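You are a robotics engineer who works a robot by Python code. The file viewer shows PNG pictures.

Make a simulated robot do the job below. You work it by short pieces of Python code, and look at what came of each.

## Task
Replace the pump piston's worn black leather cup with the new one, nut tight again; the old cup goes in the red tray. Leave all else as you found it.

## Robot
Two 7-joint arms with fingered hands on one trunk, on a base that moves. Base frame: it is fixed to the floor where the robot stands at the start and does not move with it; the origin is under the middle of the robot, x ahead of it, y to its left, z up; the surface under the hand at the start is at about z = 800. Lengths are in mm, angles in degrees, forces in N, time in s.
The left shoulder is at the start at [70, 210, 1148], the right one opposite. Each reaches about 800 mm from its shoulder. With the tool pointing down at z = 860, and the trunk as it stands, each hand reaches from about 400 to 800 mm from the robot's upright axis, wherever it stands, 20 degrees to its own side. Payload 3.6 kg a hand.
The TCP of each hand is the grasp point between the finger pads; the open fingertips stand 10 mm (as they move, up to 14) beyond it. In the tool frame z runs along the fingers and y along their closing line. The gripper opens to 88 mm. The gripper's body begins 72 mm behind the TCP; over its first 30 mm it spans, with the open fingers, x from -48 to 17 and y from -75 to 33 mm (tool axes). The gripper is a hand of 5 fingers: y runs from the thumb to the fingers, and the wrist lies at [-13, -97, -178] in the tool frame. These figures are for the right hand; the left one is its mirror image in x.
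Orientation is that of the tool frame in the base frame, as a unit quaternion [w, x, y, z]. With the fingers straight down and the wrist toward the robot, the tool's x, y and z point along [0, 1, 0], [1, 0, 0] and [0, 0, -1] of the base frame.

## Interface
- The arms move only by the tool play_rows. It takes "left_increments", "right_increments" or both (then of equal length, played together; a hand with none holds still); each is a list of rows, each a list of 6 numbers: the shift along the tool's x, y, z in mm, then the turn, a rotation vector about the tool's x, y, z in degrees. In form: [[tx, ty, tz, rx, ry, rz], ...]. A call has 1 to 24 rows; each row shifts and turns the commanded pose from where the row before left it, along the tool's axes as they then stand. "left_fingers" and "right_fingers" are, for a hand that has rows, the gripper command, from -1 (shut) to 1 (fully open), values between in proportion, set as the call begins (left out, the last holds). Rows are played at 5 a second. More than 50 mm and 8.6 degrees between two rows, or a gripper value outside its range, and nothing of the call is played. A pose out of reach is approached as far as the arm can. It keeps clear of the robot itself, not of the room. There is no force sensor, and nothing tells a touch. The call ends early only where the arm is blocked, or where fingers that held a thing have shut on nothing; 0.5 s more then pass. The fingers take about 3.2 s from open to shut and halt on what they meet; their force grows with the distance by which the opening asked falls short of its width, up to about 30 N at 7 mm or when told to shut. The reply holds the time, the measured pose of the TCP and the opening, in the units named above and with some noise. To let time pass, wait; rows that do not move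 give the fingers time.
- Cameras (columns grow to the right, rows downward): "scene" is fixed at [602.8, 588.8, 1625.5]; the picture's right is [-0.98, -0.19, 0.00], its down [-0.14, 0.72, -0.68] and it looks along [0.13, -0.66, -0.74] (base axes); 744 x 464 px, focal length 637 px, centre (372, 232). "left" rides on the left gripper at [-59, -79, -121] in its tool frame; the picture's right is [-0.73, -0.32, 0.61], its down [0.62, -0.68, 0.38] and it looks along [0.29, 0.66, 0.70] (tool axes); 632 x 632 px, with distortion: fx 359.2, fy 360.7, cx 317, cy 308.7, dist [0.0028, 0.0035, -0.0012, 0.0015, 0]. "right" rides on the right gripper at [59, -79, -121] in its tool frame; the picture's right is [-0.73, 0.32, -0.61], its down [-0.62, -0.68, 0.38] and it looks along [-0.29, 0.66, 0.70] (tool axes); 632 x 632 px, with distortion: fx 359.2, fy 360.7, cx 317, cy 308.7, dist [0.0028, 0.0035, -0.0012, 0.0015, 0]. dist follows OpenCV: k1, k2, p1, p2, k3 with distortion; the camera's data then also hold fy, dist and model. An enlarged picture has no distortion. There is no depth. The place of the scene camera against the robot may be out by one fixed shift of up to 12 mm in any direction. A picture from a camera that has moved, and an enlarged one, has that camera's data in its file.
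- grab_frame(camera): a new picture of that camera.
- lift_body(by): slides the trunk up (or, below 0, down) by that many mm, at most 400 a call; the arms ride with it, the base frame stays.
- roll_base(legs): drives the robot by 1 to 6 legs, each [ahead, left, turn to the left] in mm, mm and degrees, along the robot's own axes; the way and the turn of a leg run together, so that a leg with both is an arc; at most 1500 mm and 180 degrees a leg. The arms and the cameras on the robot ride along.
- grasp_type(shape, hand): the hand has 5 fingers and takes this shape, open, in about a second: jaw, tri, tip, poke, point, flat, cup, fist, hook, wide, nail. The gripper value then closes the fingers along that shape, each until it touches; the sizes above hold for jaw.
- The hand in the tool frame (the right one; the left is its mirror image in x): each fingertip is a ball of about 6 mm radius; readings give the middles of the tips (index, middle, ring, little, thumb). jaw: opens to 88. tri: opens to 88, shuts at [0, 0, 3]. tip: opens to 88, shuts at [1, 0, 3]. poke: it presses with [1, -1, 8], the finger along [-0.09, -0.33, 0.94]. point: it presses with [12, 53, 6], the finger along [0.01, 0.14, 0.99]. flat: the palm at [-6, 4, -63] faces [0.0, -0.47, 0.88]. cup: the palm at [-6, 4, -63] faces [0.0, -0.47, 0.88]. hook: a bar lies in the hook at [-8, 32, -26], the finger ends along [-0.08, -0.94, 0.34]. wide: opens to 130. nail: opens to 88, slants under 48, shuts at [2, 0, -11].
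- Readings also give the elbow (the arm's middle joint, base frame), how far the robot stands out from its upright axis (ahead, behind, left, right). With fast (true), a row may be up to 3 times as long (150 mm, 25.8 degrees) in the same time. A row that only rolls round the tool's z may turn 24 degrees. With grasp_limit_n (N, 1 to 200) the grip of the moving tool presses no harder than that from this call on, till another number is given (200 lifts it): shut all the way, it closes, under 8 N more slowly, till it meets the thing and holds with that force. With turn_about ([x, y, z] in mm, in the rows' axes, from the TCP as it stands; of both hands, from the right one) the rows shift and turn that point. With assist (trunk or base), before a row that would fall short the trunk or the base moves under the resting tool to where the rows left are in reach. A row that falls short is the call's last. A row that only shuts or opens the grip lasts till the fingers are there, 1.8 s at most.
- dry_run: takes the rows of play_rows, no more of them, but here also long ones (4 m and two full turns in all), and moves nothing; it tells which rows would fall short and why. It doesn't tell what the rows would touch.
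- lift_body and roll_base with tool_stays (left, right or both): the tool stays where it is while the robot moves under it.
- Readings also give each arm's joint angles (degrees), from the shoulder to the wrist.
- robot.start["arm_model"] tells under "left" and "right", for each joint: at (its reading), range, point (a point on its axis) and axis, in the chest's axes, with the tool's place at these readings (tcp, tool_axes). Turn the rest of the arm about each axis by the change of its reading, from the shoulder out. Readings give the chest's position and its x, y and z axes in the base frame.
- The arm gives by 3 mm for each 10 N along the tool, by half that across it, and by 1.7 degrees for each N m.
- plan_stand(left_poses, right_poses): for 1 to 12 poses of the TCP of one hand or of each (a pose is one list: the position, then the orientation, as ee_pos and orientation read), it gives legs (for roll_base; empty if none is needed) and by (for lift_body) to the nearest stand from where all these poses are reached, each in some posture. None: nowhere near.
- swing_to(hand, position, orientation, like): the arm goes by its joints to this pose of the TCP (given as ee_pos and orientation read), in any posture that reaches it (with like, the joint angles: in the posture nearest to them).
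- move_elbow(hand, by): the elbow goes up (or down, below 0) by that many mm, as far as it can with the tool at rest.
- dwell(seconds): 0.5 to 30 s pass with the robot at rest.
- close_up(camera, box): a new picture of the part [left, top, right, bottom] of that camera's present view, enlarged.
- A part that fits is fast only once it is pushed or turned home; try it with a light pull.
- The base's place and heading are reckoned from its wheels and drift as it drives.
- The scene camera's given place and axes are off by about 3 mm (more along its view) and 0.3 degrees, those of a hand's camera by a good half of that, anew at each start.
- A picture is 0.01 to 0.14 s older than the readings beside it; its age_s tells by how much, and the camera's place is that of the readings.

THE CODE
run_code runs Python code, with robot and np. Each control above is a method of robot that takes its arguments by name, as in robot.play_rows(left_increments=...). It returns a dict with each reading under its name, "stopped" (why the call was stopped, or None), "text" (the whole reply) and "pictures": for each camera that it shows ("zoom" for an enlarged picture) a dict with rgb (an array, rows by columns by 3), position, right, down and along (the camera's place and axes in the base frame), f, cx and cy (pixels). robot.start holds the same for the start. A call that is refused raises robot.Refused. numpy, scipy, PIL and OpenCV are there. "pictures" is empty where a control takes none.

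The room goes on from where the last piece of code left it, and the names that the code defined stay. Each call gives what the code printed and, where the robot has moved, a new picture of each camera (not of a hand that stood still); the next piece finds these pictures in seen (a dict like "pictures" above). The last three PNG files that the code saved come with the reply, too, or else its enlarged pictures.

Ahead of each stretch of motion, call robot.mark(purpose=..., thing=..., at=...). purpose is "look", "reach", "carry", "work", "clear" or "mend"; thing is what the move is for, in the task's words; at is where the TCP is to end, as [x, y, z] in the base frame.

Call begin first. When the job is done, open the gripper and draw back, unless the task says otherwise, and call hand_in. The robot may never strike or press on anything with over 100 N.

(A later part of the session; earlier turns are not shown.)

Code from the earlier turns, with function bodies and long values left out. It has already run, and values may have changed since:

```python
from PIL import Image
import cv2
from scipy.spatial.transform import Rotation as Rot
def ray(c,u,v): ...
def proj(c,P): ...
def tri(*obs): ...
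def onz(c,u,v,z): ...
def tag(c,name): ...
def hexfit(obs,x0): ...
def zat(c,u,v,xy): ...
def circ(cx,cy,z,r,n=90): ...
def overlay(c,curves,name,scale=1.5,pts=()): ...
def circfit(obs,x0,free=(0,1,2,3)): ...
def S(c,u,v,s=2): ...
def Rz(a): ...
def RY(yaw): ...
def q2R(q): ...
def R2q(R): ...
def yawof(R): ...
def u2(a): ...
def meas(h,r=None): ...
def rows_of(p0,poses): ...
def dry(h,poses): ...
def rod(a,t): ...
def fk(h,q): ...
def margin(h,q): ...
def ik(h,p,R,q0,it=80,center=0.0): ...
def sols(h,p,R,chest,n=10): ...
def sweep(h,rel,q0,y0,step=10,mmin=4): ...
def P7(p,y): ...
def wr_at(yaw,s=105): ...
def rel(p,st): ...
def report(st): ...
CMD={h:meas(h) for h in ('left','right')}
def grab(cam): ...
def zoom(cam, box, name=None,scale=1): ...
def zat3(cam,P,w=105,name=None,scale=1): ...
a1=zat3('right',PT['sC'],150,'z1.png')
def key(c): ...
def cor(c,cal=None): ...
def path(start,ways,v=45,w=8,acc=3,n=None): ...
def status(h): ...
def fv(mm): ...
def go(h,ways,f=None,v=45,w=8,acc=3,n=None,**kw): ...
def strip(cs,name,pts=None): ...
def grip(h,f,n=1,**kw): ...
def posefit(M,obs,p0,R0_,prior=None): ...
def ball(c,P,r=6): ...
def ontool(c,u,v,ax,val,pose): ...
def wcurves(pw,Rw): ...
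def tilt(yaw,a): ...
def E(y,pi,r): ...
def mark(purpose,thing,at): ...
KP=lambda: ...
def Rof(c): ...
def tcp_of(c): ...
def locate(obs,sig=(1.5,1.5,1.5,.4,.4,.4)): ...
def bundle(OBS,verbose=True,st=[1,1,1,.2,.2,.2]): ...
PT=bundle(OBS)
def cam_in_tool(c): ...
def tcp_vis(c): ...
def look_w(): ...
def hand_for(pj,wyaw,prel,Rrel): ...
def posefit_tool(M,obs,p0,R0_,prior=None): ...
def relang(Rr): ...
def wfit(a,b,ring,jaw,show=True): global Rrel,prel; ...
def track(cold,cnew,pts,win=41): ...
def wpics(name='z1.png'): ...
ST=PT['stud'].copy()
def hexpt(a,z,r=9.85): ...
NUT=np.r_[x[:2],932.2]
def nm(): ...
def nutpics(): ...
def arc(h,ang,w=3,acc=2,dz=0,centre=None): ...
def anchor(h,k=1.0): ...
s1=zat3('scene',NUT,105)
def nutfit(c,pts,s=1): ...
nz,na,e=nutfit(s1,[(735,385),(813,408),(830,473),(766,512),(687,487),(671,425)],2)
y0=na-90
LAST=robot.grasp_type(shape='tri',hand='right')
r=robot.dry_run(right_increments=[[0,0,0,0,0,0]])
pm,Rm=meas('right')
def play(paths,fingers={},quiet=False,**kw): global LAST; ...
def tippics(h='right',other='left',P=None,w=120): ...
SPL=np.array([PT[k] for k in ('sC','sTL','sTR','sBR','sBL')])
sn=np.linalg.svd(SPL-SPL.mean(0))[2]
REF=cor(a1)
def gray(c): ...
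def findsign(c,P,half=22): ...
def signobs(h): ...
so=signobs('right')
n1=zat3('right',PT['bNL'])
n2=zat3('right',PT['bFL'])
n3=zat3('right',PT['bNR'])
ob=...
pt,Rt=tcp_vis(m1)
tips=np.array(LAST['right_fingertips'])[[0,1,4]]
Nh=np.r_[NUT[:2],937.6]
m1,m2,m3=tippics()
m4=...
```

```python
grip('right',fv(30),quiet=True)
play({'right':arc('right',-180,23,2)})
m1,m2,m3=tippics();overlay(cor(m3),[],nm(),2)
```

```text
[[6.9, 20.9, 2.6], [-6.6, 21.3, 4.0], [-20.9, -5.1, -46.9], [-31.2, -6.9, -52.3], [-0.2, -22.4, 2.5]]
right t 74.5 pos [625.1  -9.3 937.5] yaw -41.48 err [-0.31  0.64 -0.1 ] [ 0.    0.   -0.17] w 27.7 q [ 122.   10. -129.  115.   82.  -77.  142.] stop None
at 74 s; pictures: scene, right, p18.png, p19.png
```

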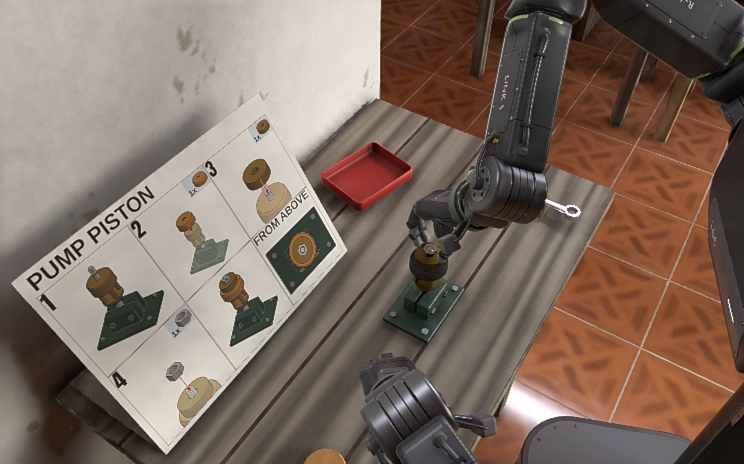

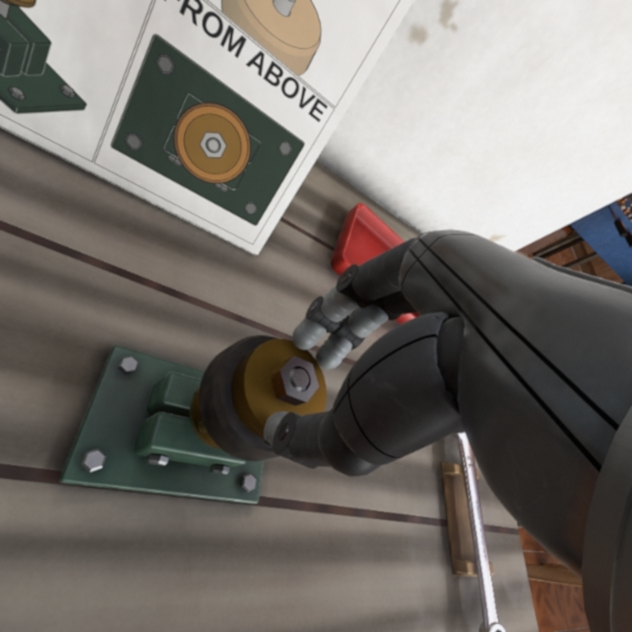

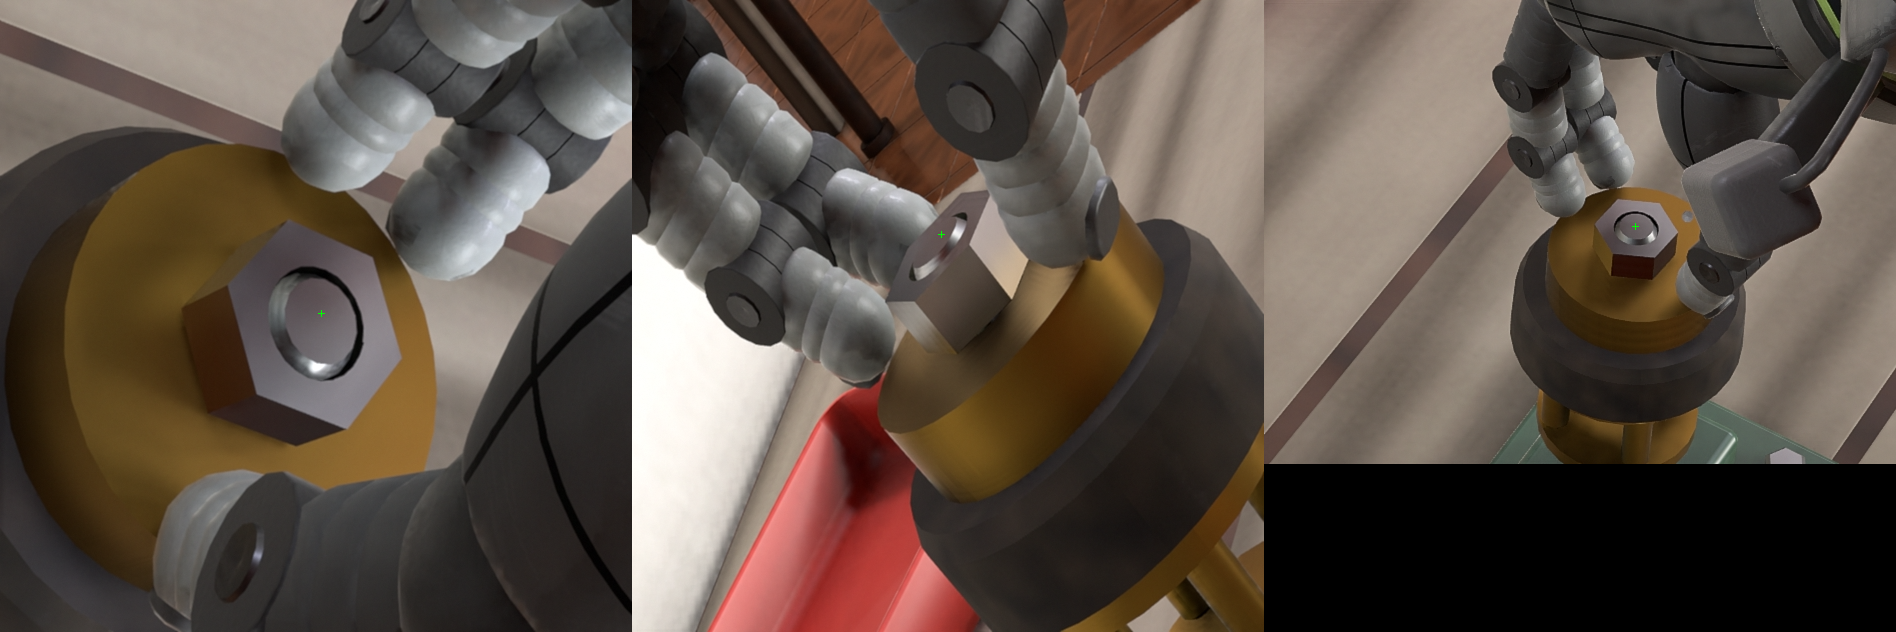

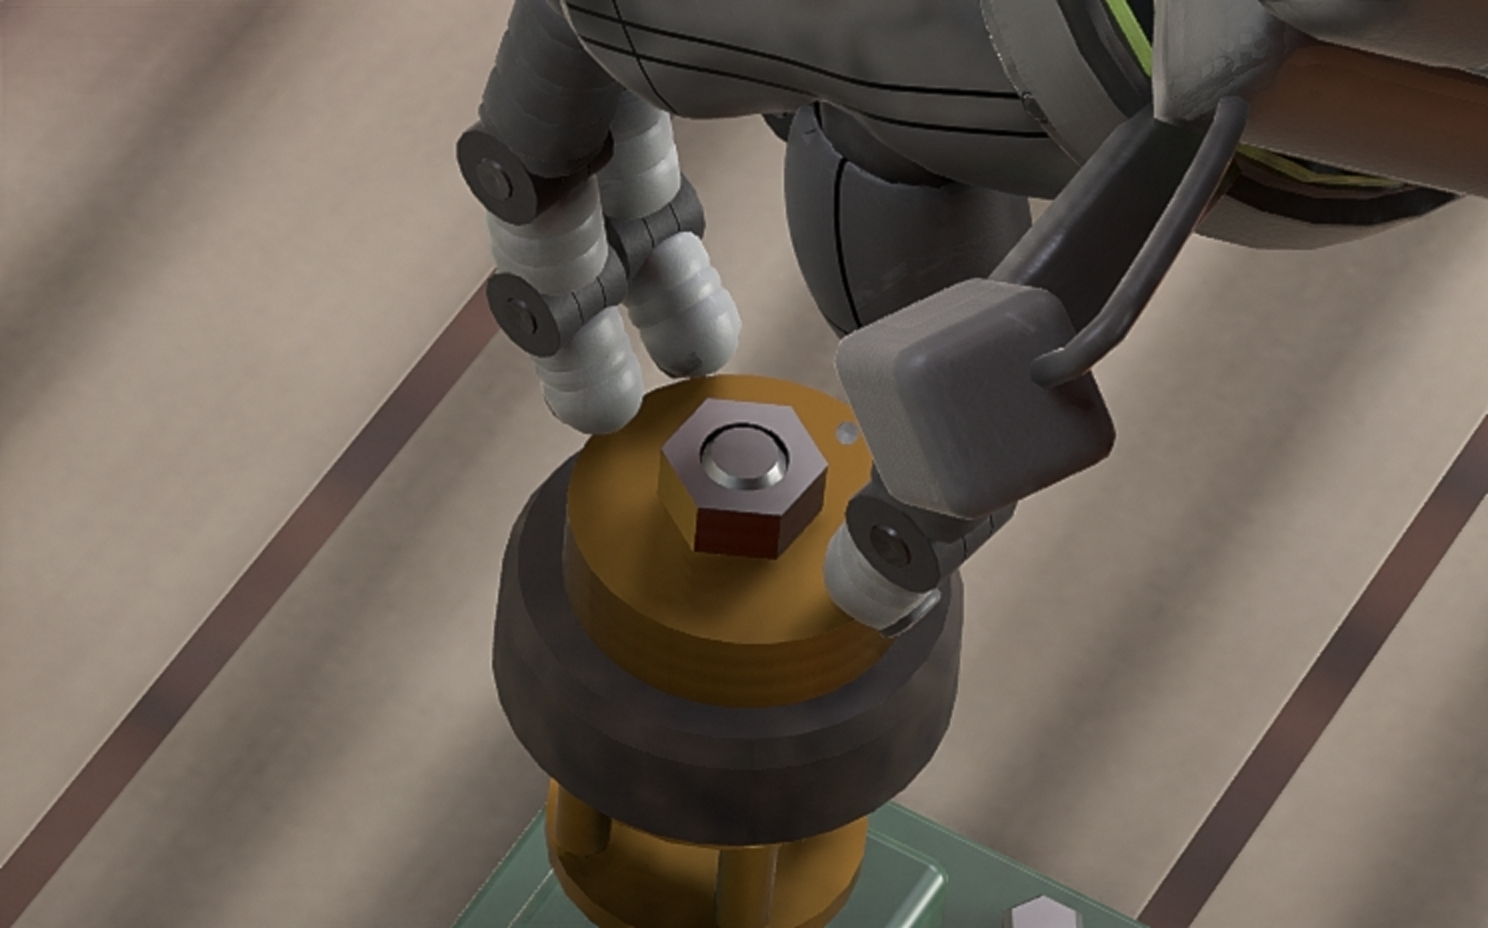

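```python
from scipy.ndimage import map_coordinates
def nutauto(c,zr=(935,948)):
    cc=cor(c);im=cv2.GaussianBlur(c['rgb'].astype(np.float32),(0,0),.8)[:,:,2];best=(-1,)
    t=np.linspace(.1,.9,8)[:,None]
    for z in np.arange(zr[0],zr[1],.1):
        A=np.arange(0,60,1.)
        V=np.array([[u2(a+60*k) for k in range(7)] for a in A])
        Pn=(V[:,:-1,None,:]*(1-t)+V[:,1:,None,:]*t).reshape(-1,3)
        o=np.r_[NUT[:2],z];qi=proj(cc,o+9.45*Pn);qo=proj(cc,o+10.35*Pn)
        d=(map_coordinates(im,qi[:,::-1].T,order=1)-map_coordinates(im,qo[:,::-1].T,order=1)).reshape(len(A),-1).mean(1)
        if d.max()>best[0]:best=(d.max(),z,A[d.argmax()])
    return round(float(best[1]),2),float(best[2]),round(float(best[0]),1)
print(nutauto(s1),nutauto(m3),nutfit(m3,[(708,397),(790,403),(828,464),(782,515),(698,509),(661,449)],2))
nz,na,_=nutauto(m3)
ob=signobs('right')+[('stud',m1,322,322)]+[(hexpt(na+60+a,nz,9.9),m1,*q) for a,q in ((-60,(287,220)),(-120,(373,256)),(-180,(402,358)),(120,(347,429)),(60,(256,395)),(0,(229,287)))]
locate(ob,sig=(1,1,1,.2,.2,.2));pt,Rt=tcp_vis(m1);print(pt,CMD['right'][0],'stud in tool',Rt.T@(ST-pt))
I=(np.zeros(3),np.eye(3))
print('stud in tool at the stroke end (if same height)',ontool(cam_in_tool(m4),326,327,2,(Rt.T@(ST-pt))[2],I))
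```

```text
(936.0, 49.0, 83.1) (936.9, 3.0, 62.8) (np.float64(936.9028069113294), np.float64(4.3298489840782395), np.float64(1.4195859905041175))
station [ 0.78  0.05  0.39 -0.01  0.17  0.01] res [ 0.19 -0.01 -1.47 -0.31  0.77 -0.01 -0.09  0.51  0.41  0.43 -1.7  -0.28  2.85 -0.13  0.26  2.49 -0.35  1.21 -0.65  0.56  0.46 -1.4  -0.52 -2.67]
[625.22 -11.8  937.7 ] [625.41  -9.94 937.6 ] stud in tool [ 1.61 -1.02  0.37]
stud in tool at the stroke end (if same height) [ 0.61 -0.41  0.37]
at 74 s; pictures: 319_zoom.png, 321_zoom.png, 323_zoom.png
```

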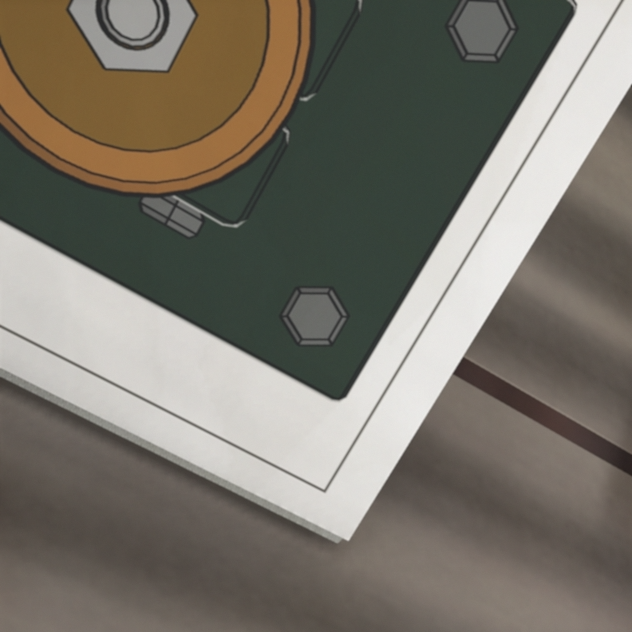

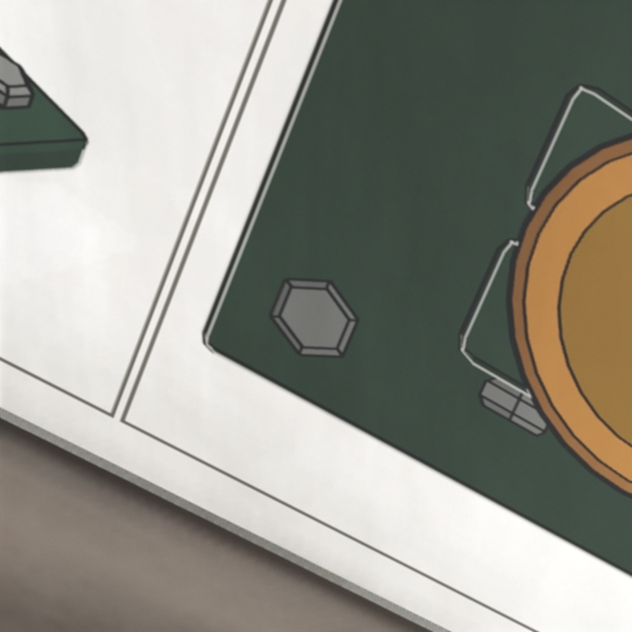

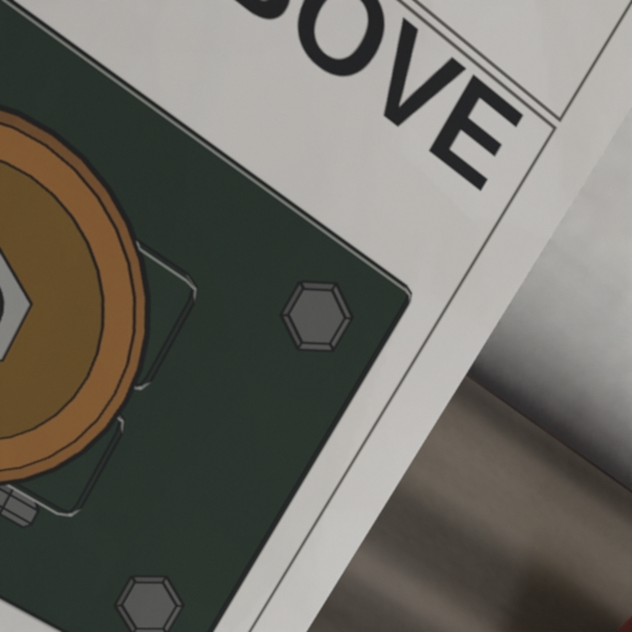

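```python
CMD['right']=(CMD['right'][0]+[0,-1.2,0],CMD['right'][1])
YA,YB=-30.,139.
def stroke_up(last=False):
    global nz,na
    ys=(na-90+55)%60-55
    z=max(937.3,nz+0.2);P=np.r_[NUT[:2],z]
    mark('work','nut',P)
    ph=path(CMD['right'],[(P,RY(ys))],v=3,w=8,acc=1)
    play({'right':ph+[ph[-1]]*max(0,3-len(ph))},{'right':-1},quiet=True)
    w0=LAST['right_width'];t0=LAST['right_fingertips']
    if not 10<w0<22: raise RuntimeError('width %s'%w0)
    play({'right':arc('right',YB-ys,20,3)},quiet=True)
    print('start',ys,'w',w0,LAST['right_width'],np.array(LAST['right_fingertips'])[[0,1,4]].tolist(),'t',LAST['t'])
    a=zat3('right',NUT+[0,0,6],140)
    if last: return a,None
    play({'right':[CMD['right']]*3+arc('right',YA-YB,23,2)},{'right':fv(30)},quiet=True)
    s=zat3('scene',NUT+[0,0,6],105);z_,a_,q=nutauto(s);print('  nut',z_,a_,q,'rise',round(z_-nz,2));nz,na=z_,a_
    return a,s
def sheet(res):
    top=np.hstack([cv2.resize(a['rgb'],(464,464),interpolation=cv2.INTER_AREA) for a,s in res]);bot=np.hstack([cv2.resize(s['rgb'][100:364,240:504],(464,464),interpolation=cv2.INTER_CUBIC) for a,s in res]);Image.fromarray(np.vstack([top,bot])).save(nm())
res=[]
for i in range(3):
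    z0=nz;res.append(stroke_up())
    if not .3<nz-z0<1.3:break
sheet(res)
```

```text
start -27.0 w 21.8 20.2 [[7.1, 11.2, 2.1], [-6.8, 19.8, 4.5], [4.3, -13.4, 1.7]] t 78.6
  nut 937.4 9.0 63.6 rise 0.5
Traceback (most recent call last):
  File "code60", line 24, in <module>
    z0=nz;res.append(stroke_up())
                     ~~~~~~~~~^^
  File "code60", line 12, in stroke_up
    if not 10<w0<22: raise RuntimeError('width %s'%w0)
                     ^^^^^^^^^^^^^^^^^^^^^^^^^^^^^^^^^
RuntimeError: width 24.4
at 84 s; pictures: scene, right, 329_zoom.png, 333_zoom.png
```

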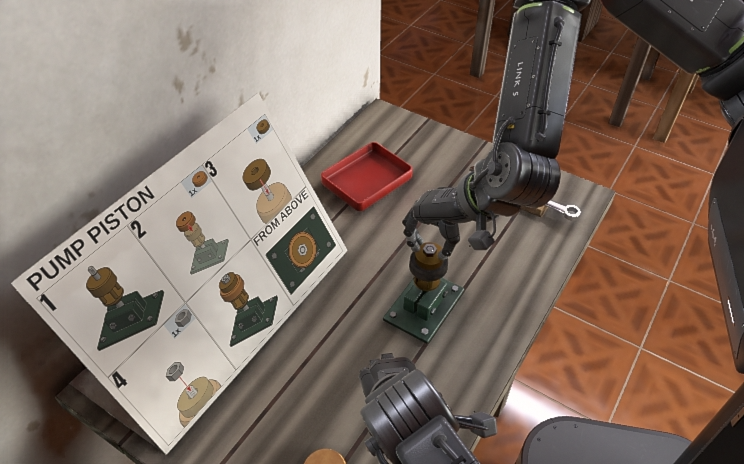

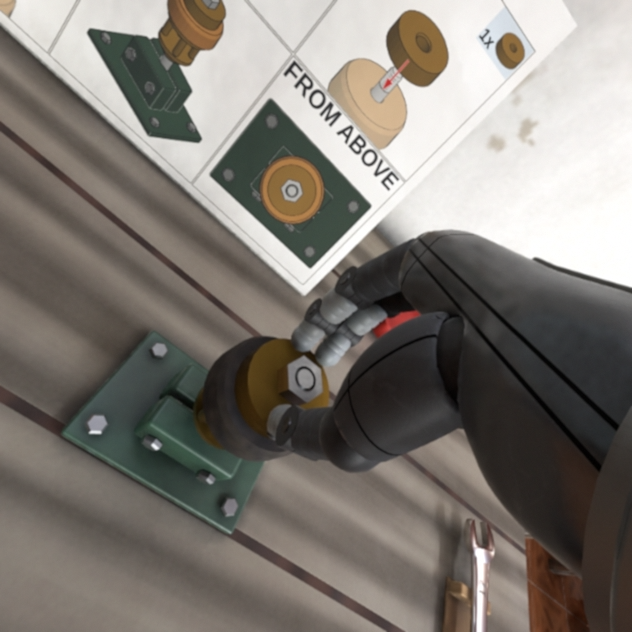

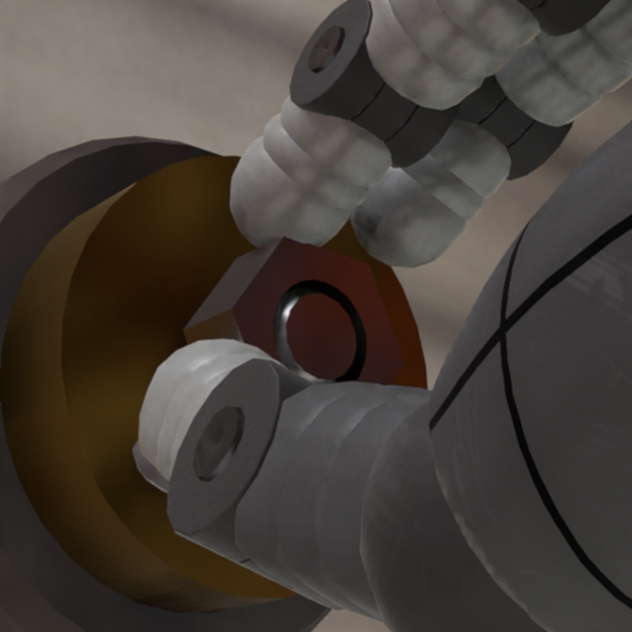

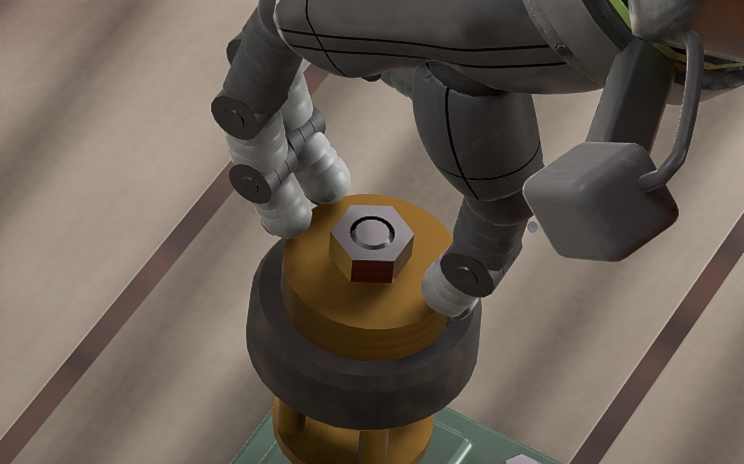

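```python
print(LAST['right_fingertips'])
c,C=CMD['right']
play({'right':[(np.r_[c[:2],938.6],C)]*3},{'right':-1});print(LAST['right_fingertips'])
m1,m2,m3=tippics()
```

```text
[[8.0, 18.4, 4.1], [-7.5, 21.9, 4.0], [-21.1, -6.3, -50.0], [-30.3, -6.8, -54.5], [0.4, -19.2, 2.7]]
right t 84.7 pos [624.8  -7.4 936.9] yaw -20.78 err [-0.61  2.54 -1.7 ] [0.   0.   0.22] w 24.5 q [ 123.   15. -130.  121.   70.  -68.  129.] stop None
[[8.0, 18.4, 4.1], [-7.5, 21.9, 4.0], [-21.6, -4.7, -54.0], [-31.2, -6.0, -58.1], [-1.4, -19.0, 3.2]]
at 85 s; pictures: scene, p20.png
```

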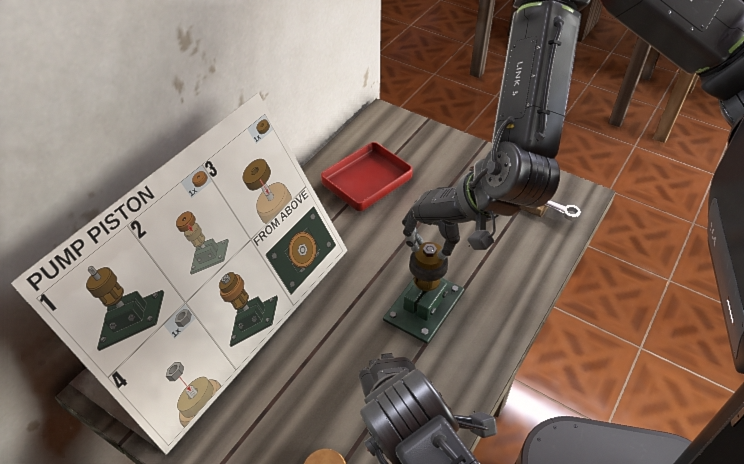

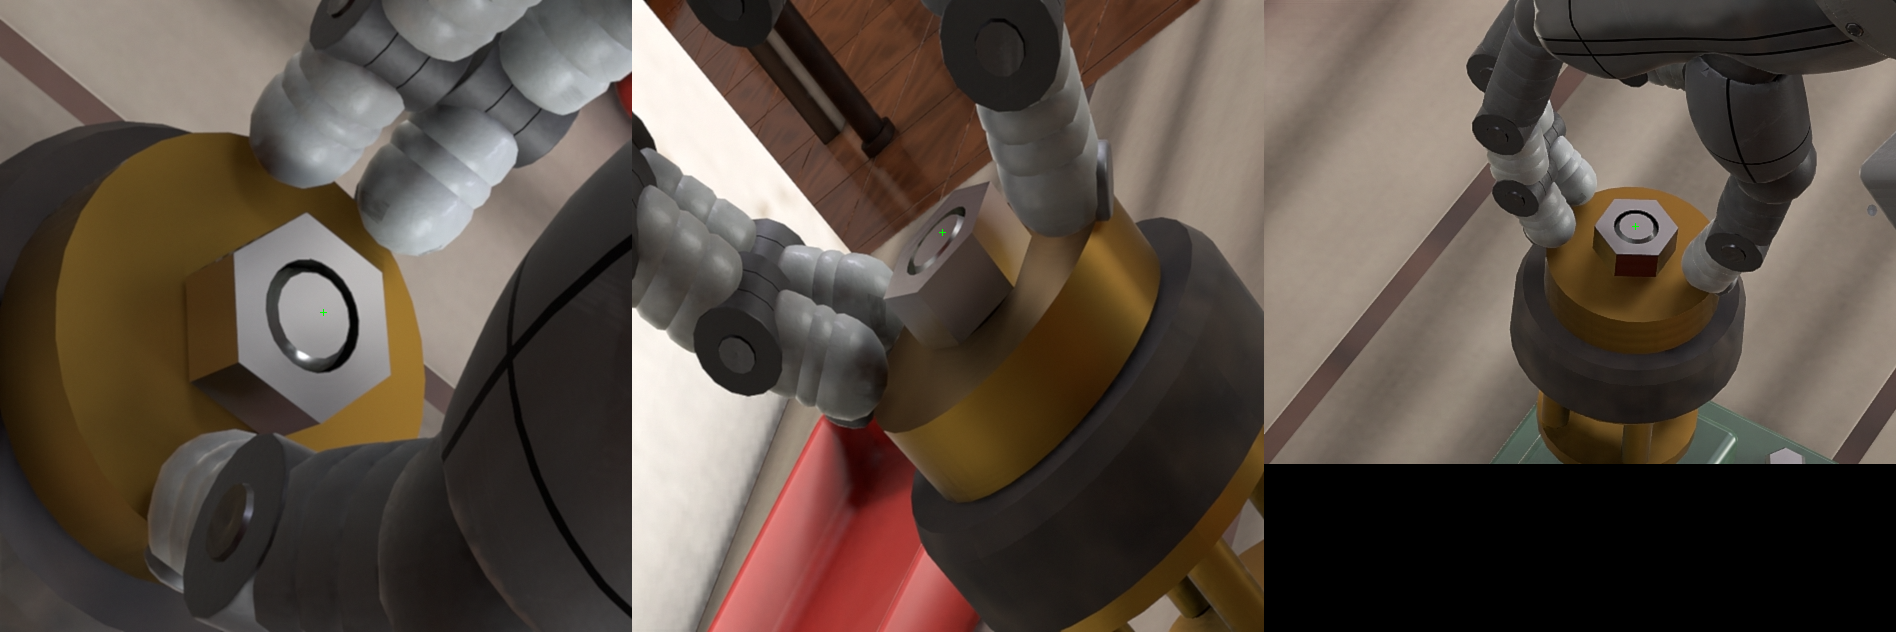

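```python
ob=signobs('right')+[('stud',m1,312,314)]+[(hexpt(na+60+a,nz,9.9),m1,*q) for a,q in ((-60,(307,212)),(-120,(382,273)),(-180,(391,375)),(120,(323,423)),(60,(238,362)),(0,(233,253)))]
locate(ob,sig=(1,1,1,.2,.2,.2));pt,Rt=tcp_vis(m1);print(pt,CMD['right'][0],'stud in tool',Rt.T@(ST-pt))
r=robot.dry_run(right_increments=[[0,0,0,0,0,0]])
print((np.array(r['right fingertips at the last pose, as now bent (base frame)'])-(np.array(LAST['right_fingertips'])@CMD['right'][1].T)))
print(LAST['text'])
strip([m3],nm())
```

```text
station [ 0.3  -0.63  0.49 -0.03  0.03  0.11] res [-0.05  0.6  -0.75 -0.48  0.71 -0.27 -0.    0.08 -0.04  0.11  1.29  1.03 -0.14  0.24 -0.06 -0.56 -0.25 -0.2  -2.02  0.41  0.74 -0.55  0.71 -0.43]
[626.05  -9.6  937.56] [625.41  -9.94 938.6 ] stud in tool [-0.48 -0.38  0.23]
[[624.96  -8.87 939.1 ]
 [625.24  -8.15 939.  ]
 [625.13  -7.52 938.  ]
 [624.78  -8.02 937.9 ]
 [625.24  -7.5  939.2 ]]
t: 84.7
left_ee_pos: [629.8, 226.1, 899.7]
left_orientation: [-0.001, 0.988, 0.157, 0.0]
left_width: 87.7
left_shape: jaw
left_fingertips: [[-5.3, 49.3, 2.5], [8.5, 50.0, 2.8], [22.9, 49.5, -0.2], [36.2, 47.7, -16.0], [0.3, -50.0, 0.4]]
left_joint angles: [71.2, 60.6, -79.2, 109.9, 96.4, -54.4, -29.3]
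left_elbow: [395.2, 517.6, 1099.2]
right_ee_pos: [624.8, -7.4, 936.9]
right_orientation: [0.0, 0.823, 0.568, 0.0]
right_width: 24.5
right_shape: tri
right_fingertips: [[8.0, 18.4, 4.1], [-7.5, 21.9, 4.0], [-21.6, -4.7, -54.0], [-31.2, -6.0, -58.1], [-1.4, -19.0, 3.2]]
right_joint angles: [123.4, 15.0, -130.5, 121.2, 69.5, -68.5, 129.3]
right_elbow: [491.8, -211.7, 1299.2]
right joints allow a turn about the tool's z of: [80.0, -70.0]
trunk travel left (down, up): [-683.0, 257.0]
robot x, y, heading: [156.5, 55.8, 0.0]
stands out: [529.0, 267.0, 534.0, 338.0]
chest position: [162.2, 55.2, 1147.2]
chest axes: [[1.0, 0.0023, -0.0031], [-0.0023, 1.0, -0.0007], [0.0031, 0.0007, 1.0]]
at 85 s; pictures: scene, p21.png
```

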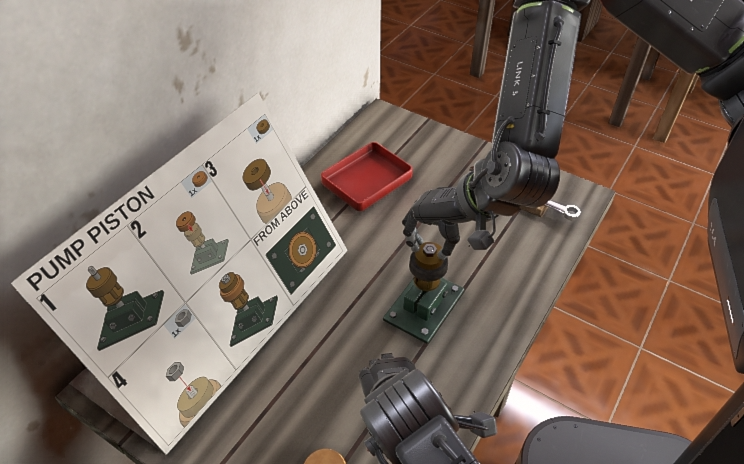

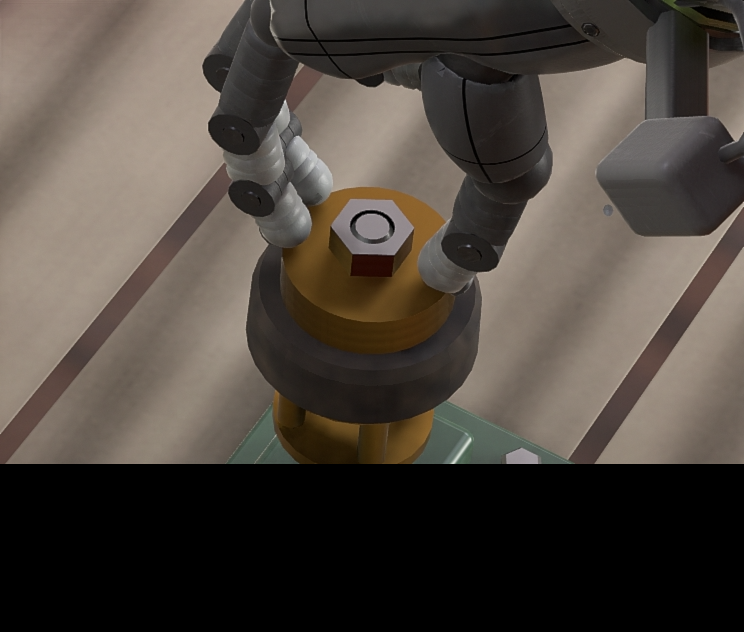

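```python
CMD['right']=(CMD['right'][0]-[0,0,0.8],CMD['right'][1])
c,C=CMD['right']
play({'right':[(np.r_[c[:2],939.0],C)]*3});print(LAST['right_fingertips'])
if LAST['right_width']>20:
    grip('right',fv(30));grip('right',-1)
m1,m2,m3=tippics()
```

```text
right t 86.0 pos [625.4  -7.3 940. ] yaw -20.78 err [-0.01  2.64  1.  ] [0.   0.   0.22] w 17.9 q [ 124.   15. -130.  121.   70.  -68.  129.] stop None
[[6.9, 14.4, 3.0], [-7.3, 15.0, 2.7], [-21.1, -4.0, -53.9], [-30.4, -4.9, -58.7], [0.4, -12.4, 2.3]]
at 86 s; pictures: scene, right, p22.png
```

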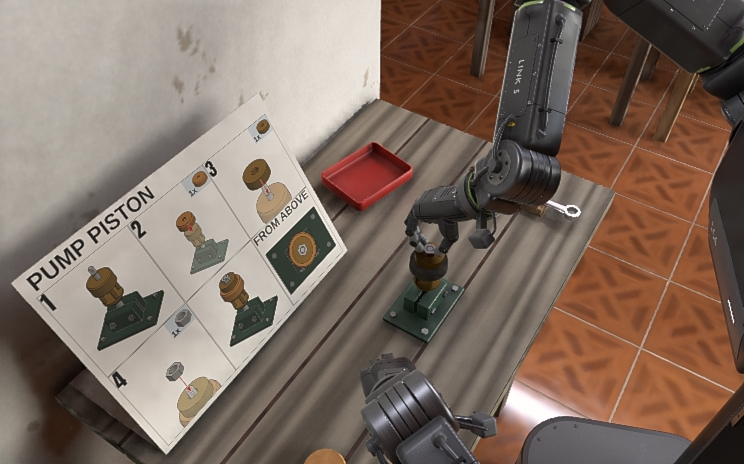

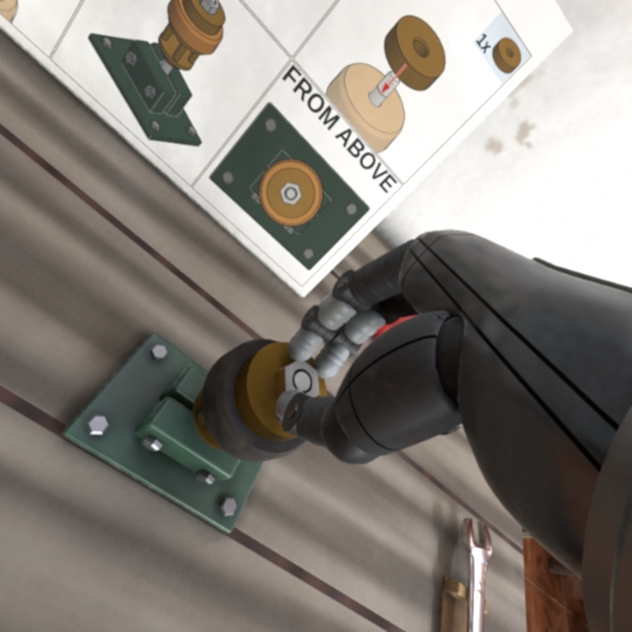

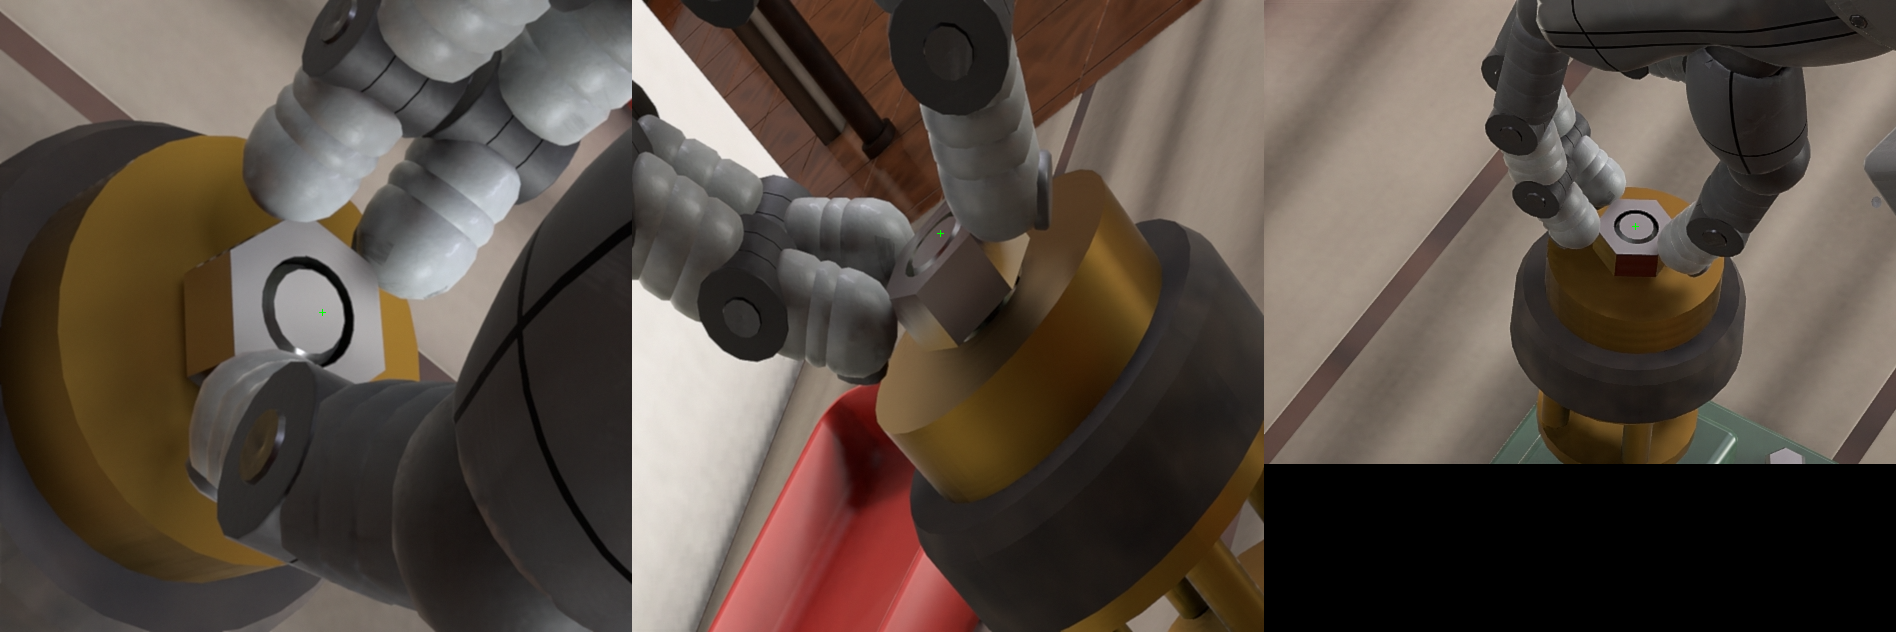

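```python
YA=-26.
def stroke_up(last=False,closed=False,dzt=0.2):
    global nz,na
    ys=(na-90+55)%60-55
    z=max(938.5,nz+dzt);P=np.r_[NUT[:2],z]
    mark('work','nut',P)
    pre_=[]
    if not closed:
        ph=path(CMD['right'],[(P,RY(ys))],v=3,w=8,acc=1)
        play({'right':ph+[ph[-1]]*max(0,3-len(ph))},{'right':-1},quiet=True)
    else: pre_=[(P,CMD['right'][1])]
    w0=LAST['right_width']
    if not 10<w0<21: raise RuntimeError('width %s'%w0)
    play({'right':pre_+[(P,Q) for q,Q in arc('right',YB-ys,20,3)]},quiet=True)
    print('start',ys,'w',w0,LAST['right_width'],np.array(LAST['right_fingertips'])[[0,1,4]].tolist(),'t',LAST['t'])
    a=zat3('right',NUT+[0,0,6],140)
    if last: return a,None
    play({'right':[CMD['right']]*3+arc('right',YA-YB,23,2)},{'right':fv(30)},quiet=True)
    s=zat3('scene',NUT+[0,0,6],105);z_,a_,q=nutauto(s);print('  nut',z_,a_,q,'rise',round(z_-nz,2));nz,na=z_,a_
    return a,s
res=[]
try:
    for i in range(3):
        z0=nz;res.append(stroke_up(closed=(i==0)))
        if not .3<nz-z0<1.3:break
finally: sheet(res)
```

```text
start -21.0 w 17.9 14.1 [[6.7, 10.1, 3.3], [-7.2, 12.9, 2.8], [1.8, -10.8, 2.4]] t 88.9
  nut 938.0 25.0 62.5 rise 0.6
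start -5.0 w 12.5 10.6 [[6.5, 7.9, 3.1], [-7.2, 11.2, 2.9], [-0.1, -12.7, 0.7]] t 97.0
  nut 938.5 34.0 62.9 rise 0.5
start 4.0 w 12.9 13.0 [[6.8, 10.9, 3.2], [-6.4, 10.9, 3.1], [0.4, -12.9, 2.5]] t 105.2
  nut 939.1 57.0 68.8 rise 0.6
at 109 s; pictures: scene, right, p23.png
```

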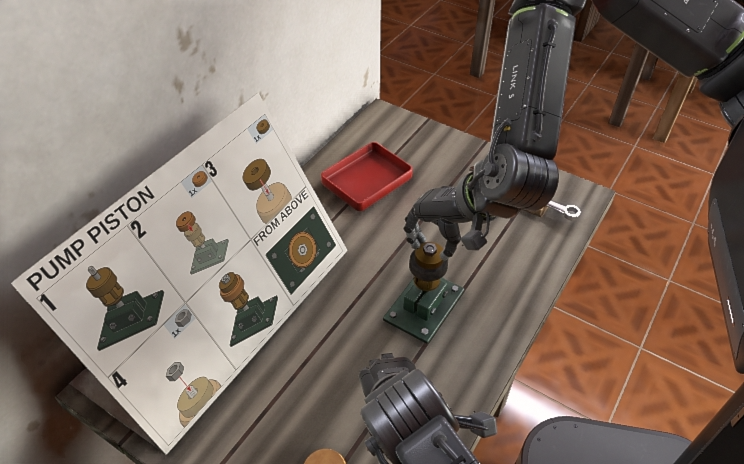

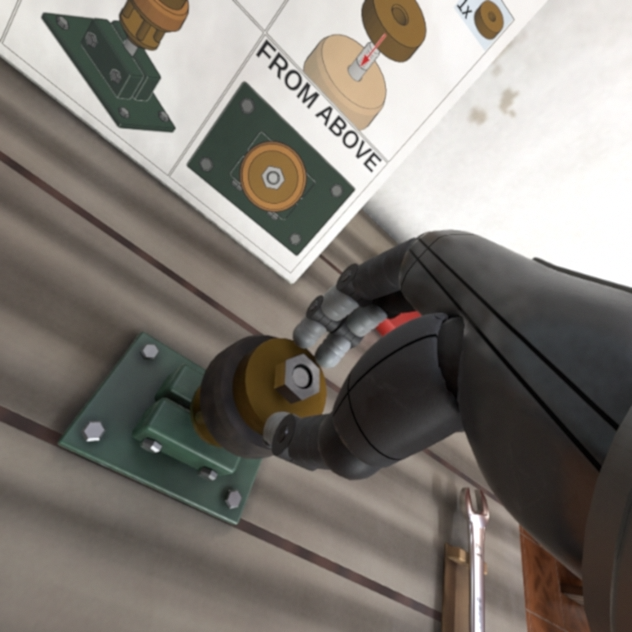

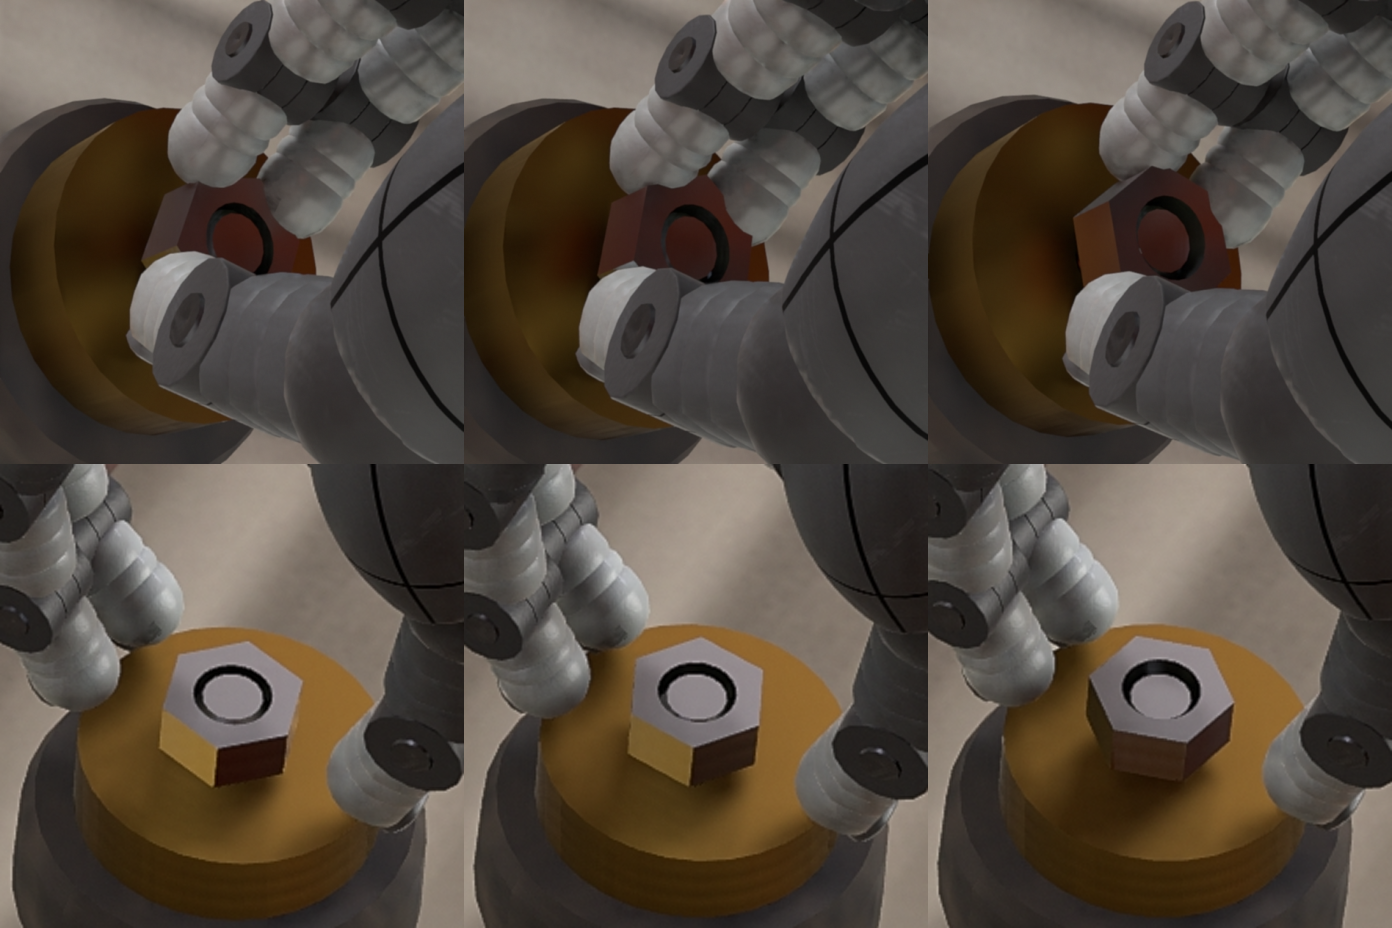

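```python
YA=-36.;ACC=800.
def run_up(n):
    global ACC
    res=[]
    try:
        for i in range(n):
            z0,a0=nz,na;res.append(stroke_up(dzt=-0.6))
            est=(nz-z0)/1.5*360;d=(na-a0)%60;d+=60*round((est-d)/60);ACC+=d;print('  turned',d,'total',ACC)
            if not .35<nz-z0<1.3:break
    finally: sheet(res)
run_up(4)
```

```text
start -33.0 w 12.7 10.9 [[6.8, 12.3, 3.4], [-6.4, 9.4, 2.8], [0.3, -13.1, 1.5]] t 113.5
  nut 939.8 56.0 65.3 rise 0.7
  turned 179.0 total 979.0
start -34.0 w 12.7 12.3 [[6.9, 12.6, 3.9], [-7.0, 11.6, 3.2], [-0.8, -12.3, 2.2]] t 122.0
  nut 940.6 51.0 59.6 rise 0.8
  turned 175.0 total 1154.0
start -39.0 w 12.2 10.3 [[7.2, 7.7, 3.9], [-8.1, 10.7, 3.4], [0.9, -12.1, 2.6]] t 130.6
  nut 941.2 30.0 49.5 rise 0.6
  turned 159.0 total 1313.0
start 0.0 w 10.6 12.0 [[7.6, 11.3, 2.9], [-7.7, 8.5, 3.2], [-0.7, -13.9, 2.0]] t 139.3
  nut 942.0 9.0 36.5 rise 0.8
  turned 219.0 total 1532.0
at 144 s; pictures: scene, right, p24.png
```

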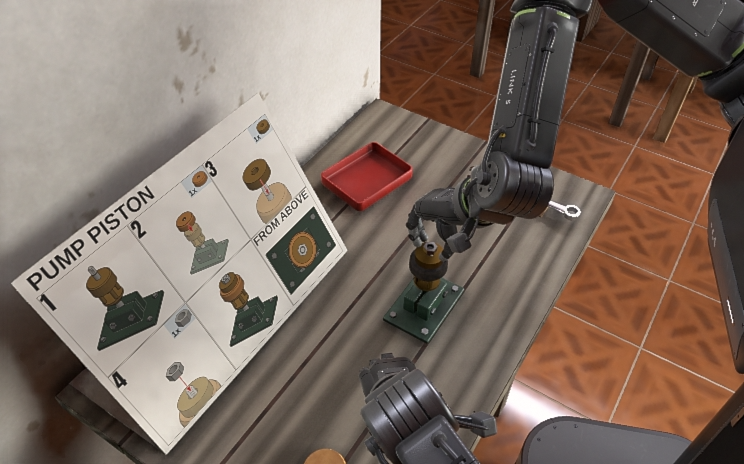

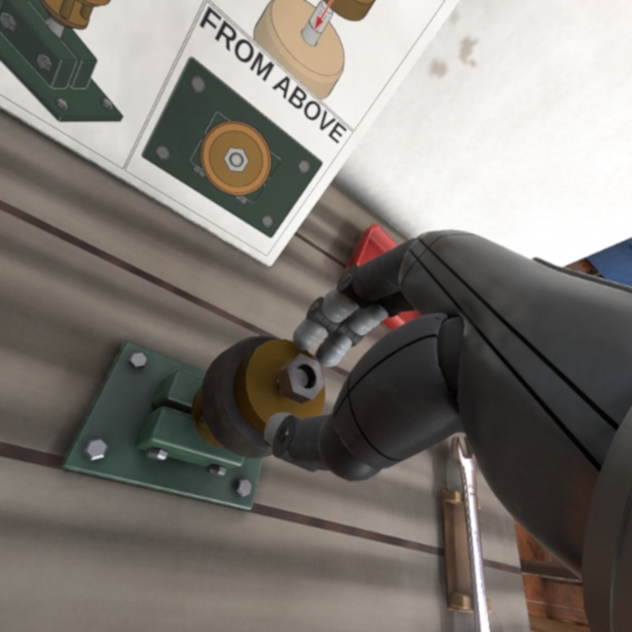

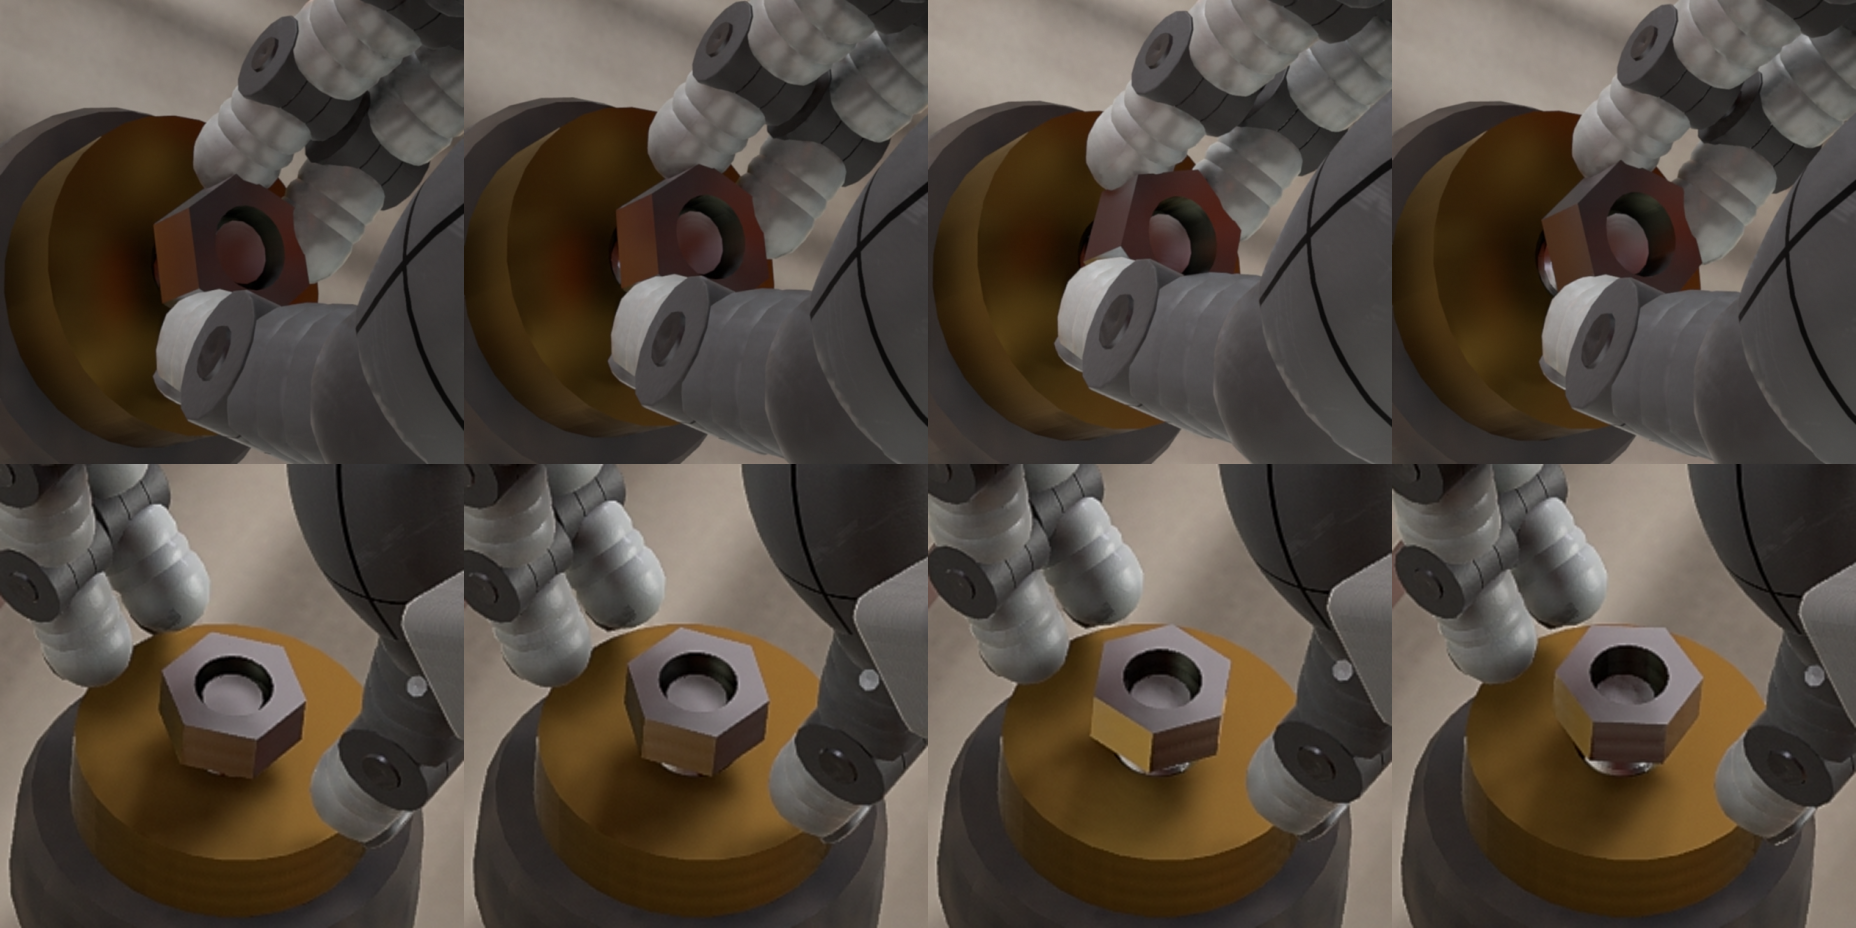

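```python
ACC=1472.
def run_up(n,dzt=-1.5):
    global ACC
    res=[]
    try:
        for i in range(n):
            z0,a0=nz,na;ys=(na-90+55)%60-55;res.append(stroke_up(dzt=dzt))
            est=YB-ys;d=(na-a0)%60;d+=60*round((est-d)/60);ACC+=d;print('  turned',d,'total',ACC,'expected top',935.9+ACC/240)
            if not .35<nz-z0<1.3:break
    finally: sheet(res)
run_up(2)
m1,m2,m3=tippics(P=NUT+[0,0,4])
```

```text
start -21.0 w 14.1 12.1 [[7.4, 10.5, 2.9], [-8.3, 9.7, 3.3], [-1.0, -12.9, 2.6]] t 147.5
  nut 941.9 11.0 31.2 rise -0.1
  turned 182.0 total 1654.0 expected top 942.7916666666666
at 152 s; pictures: scene, p25.png, p26.png
```

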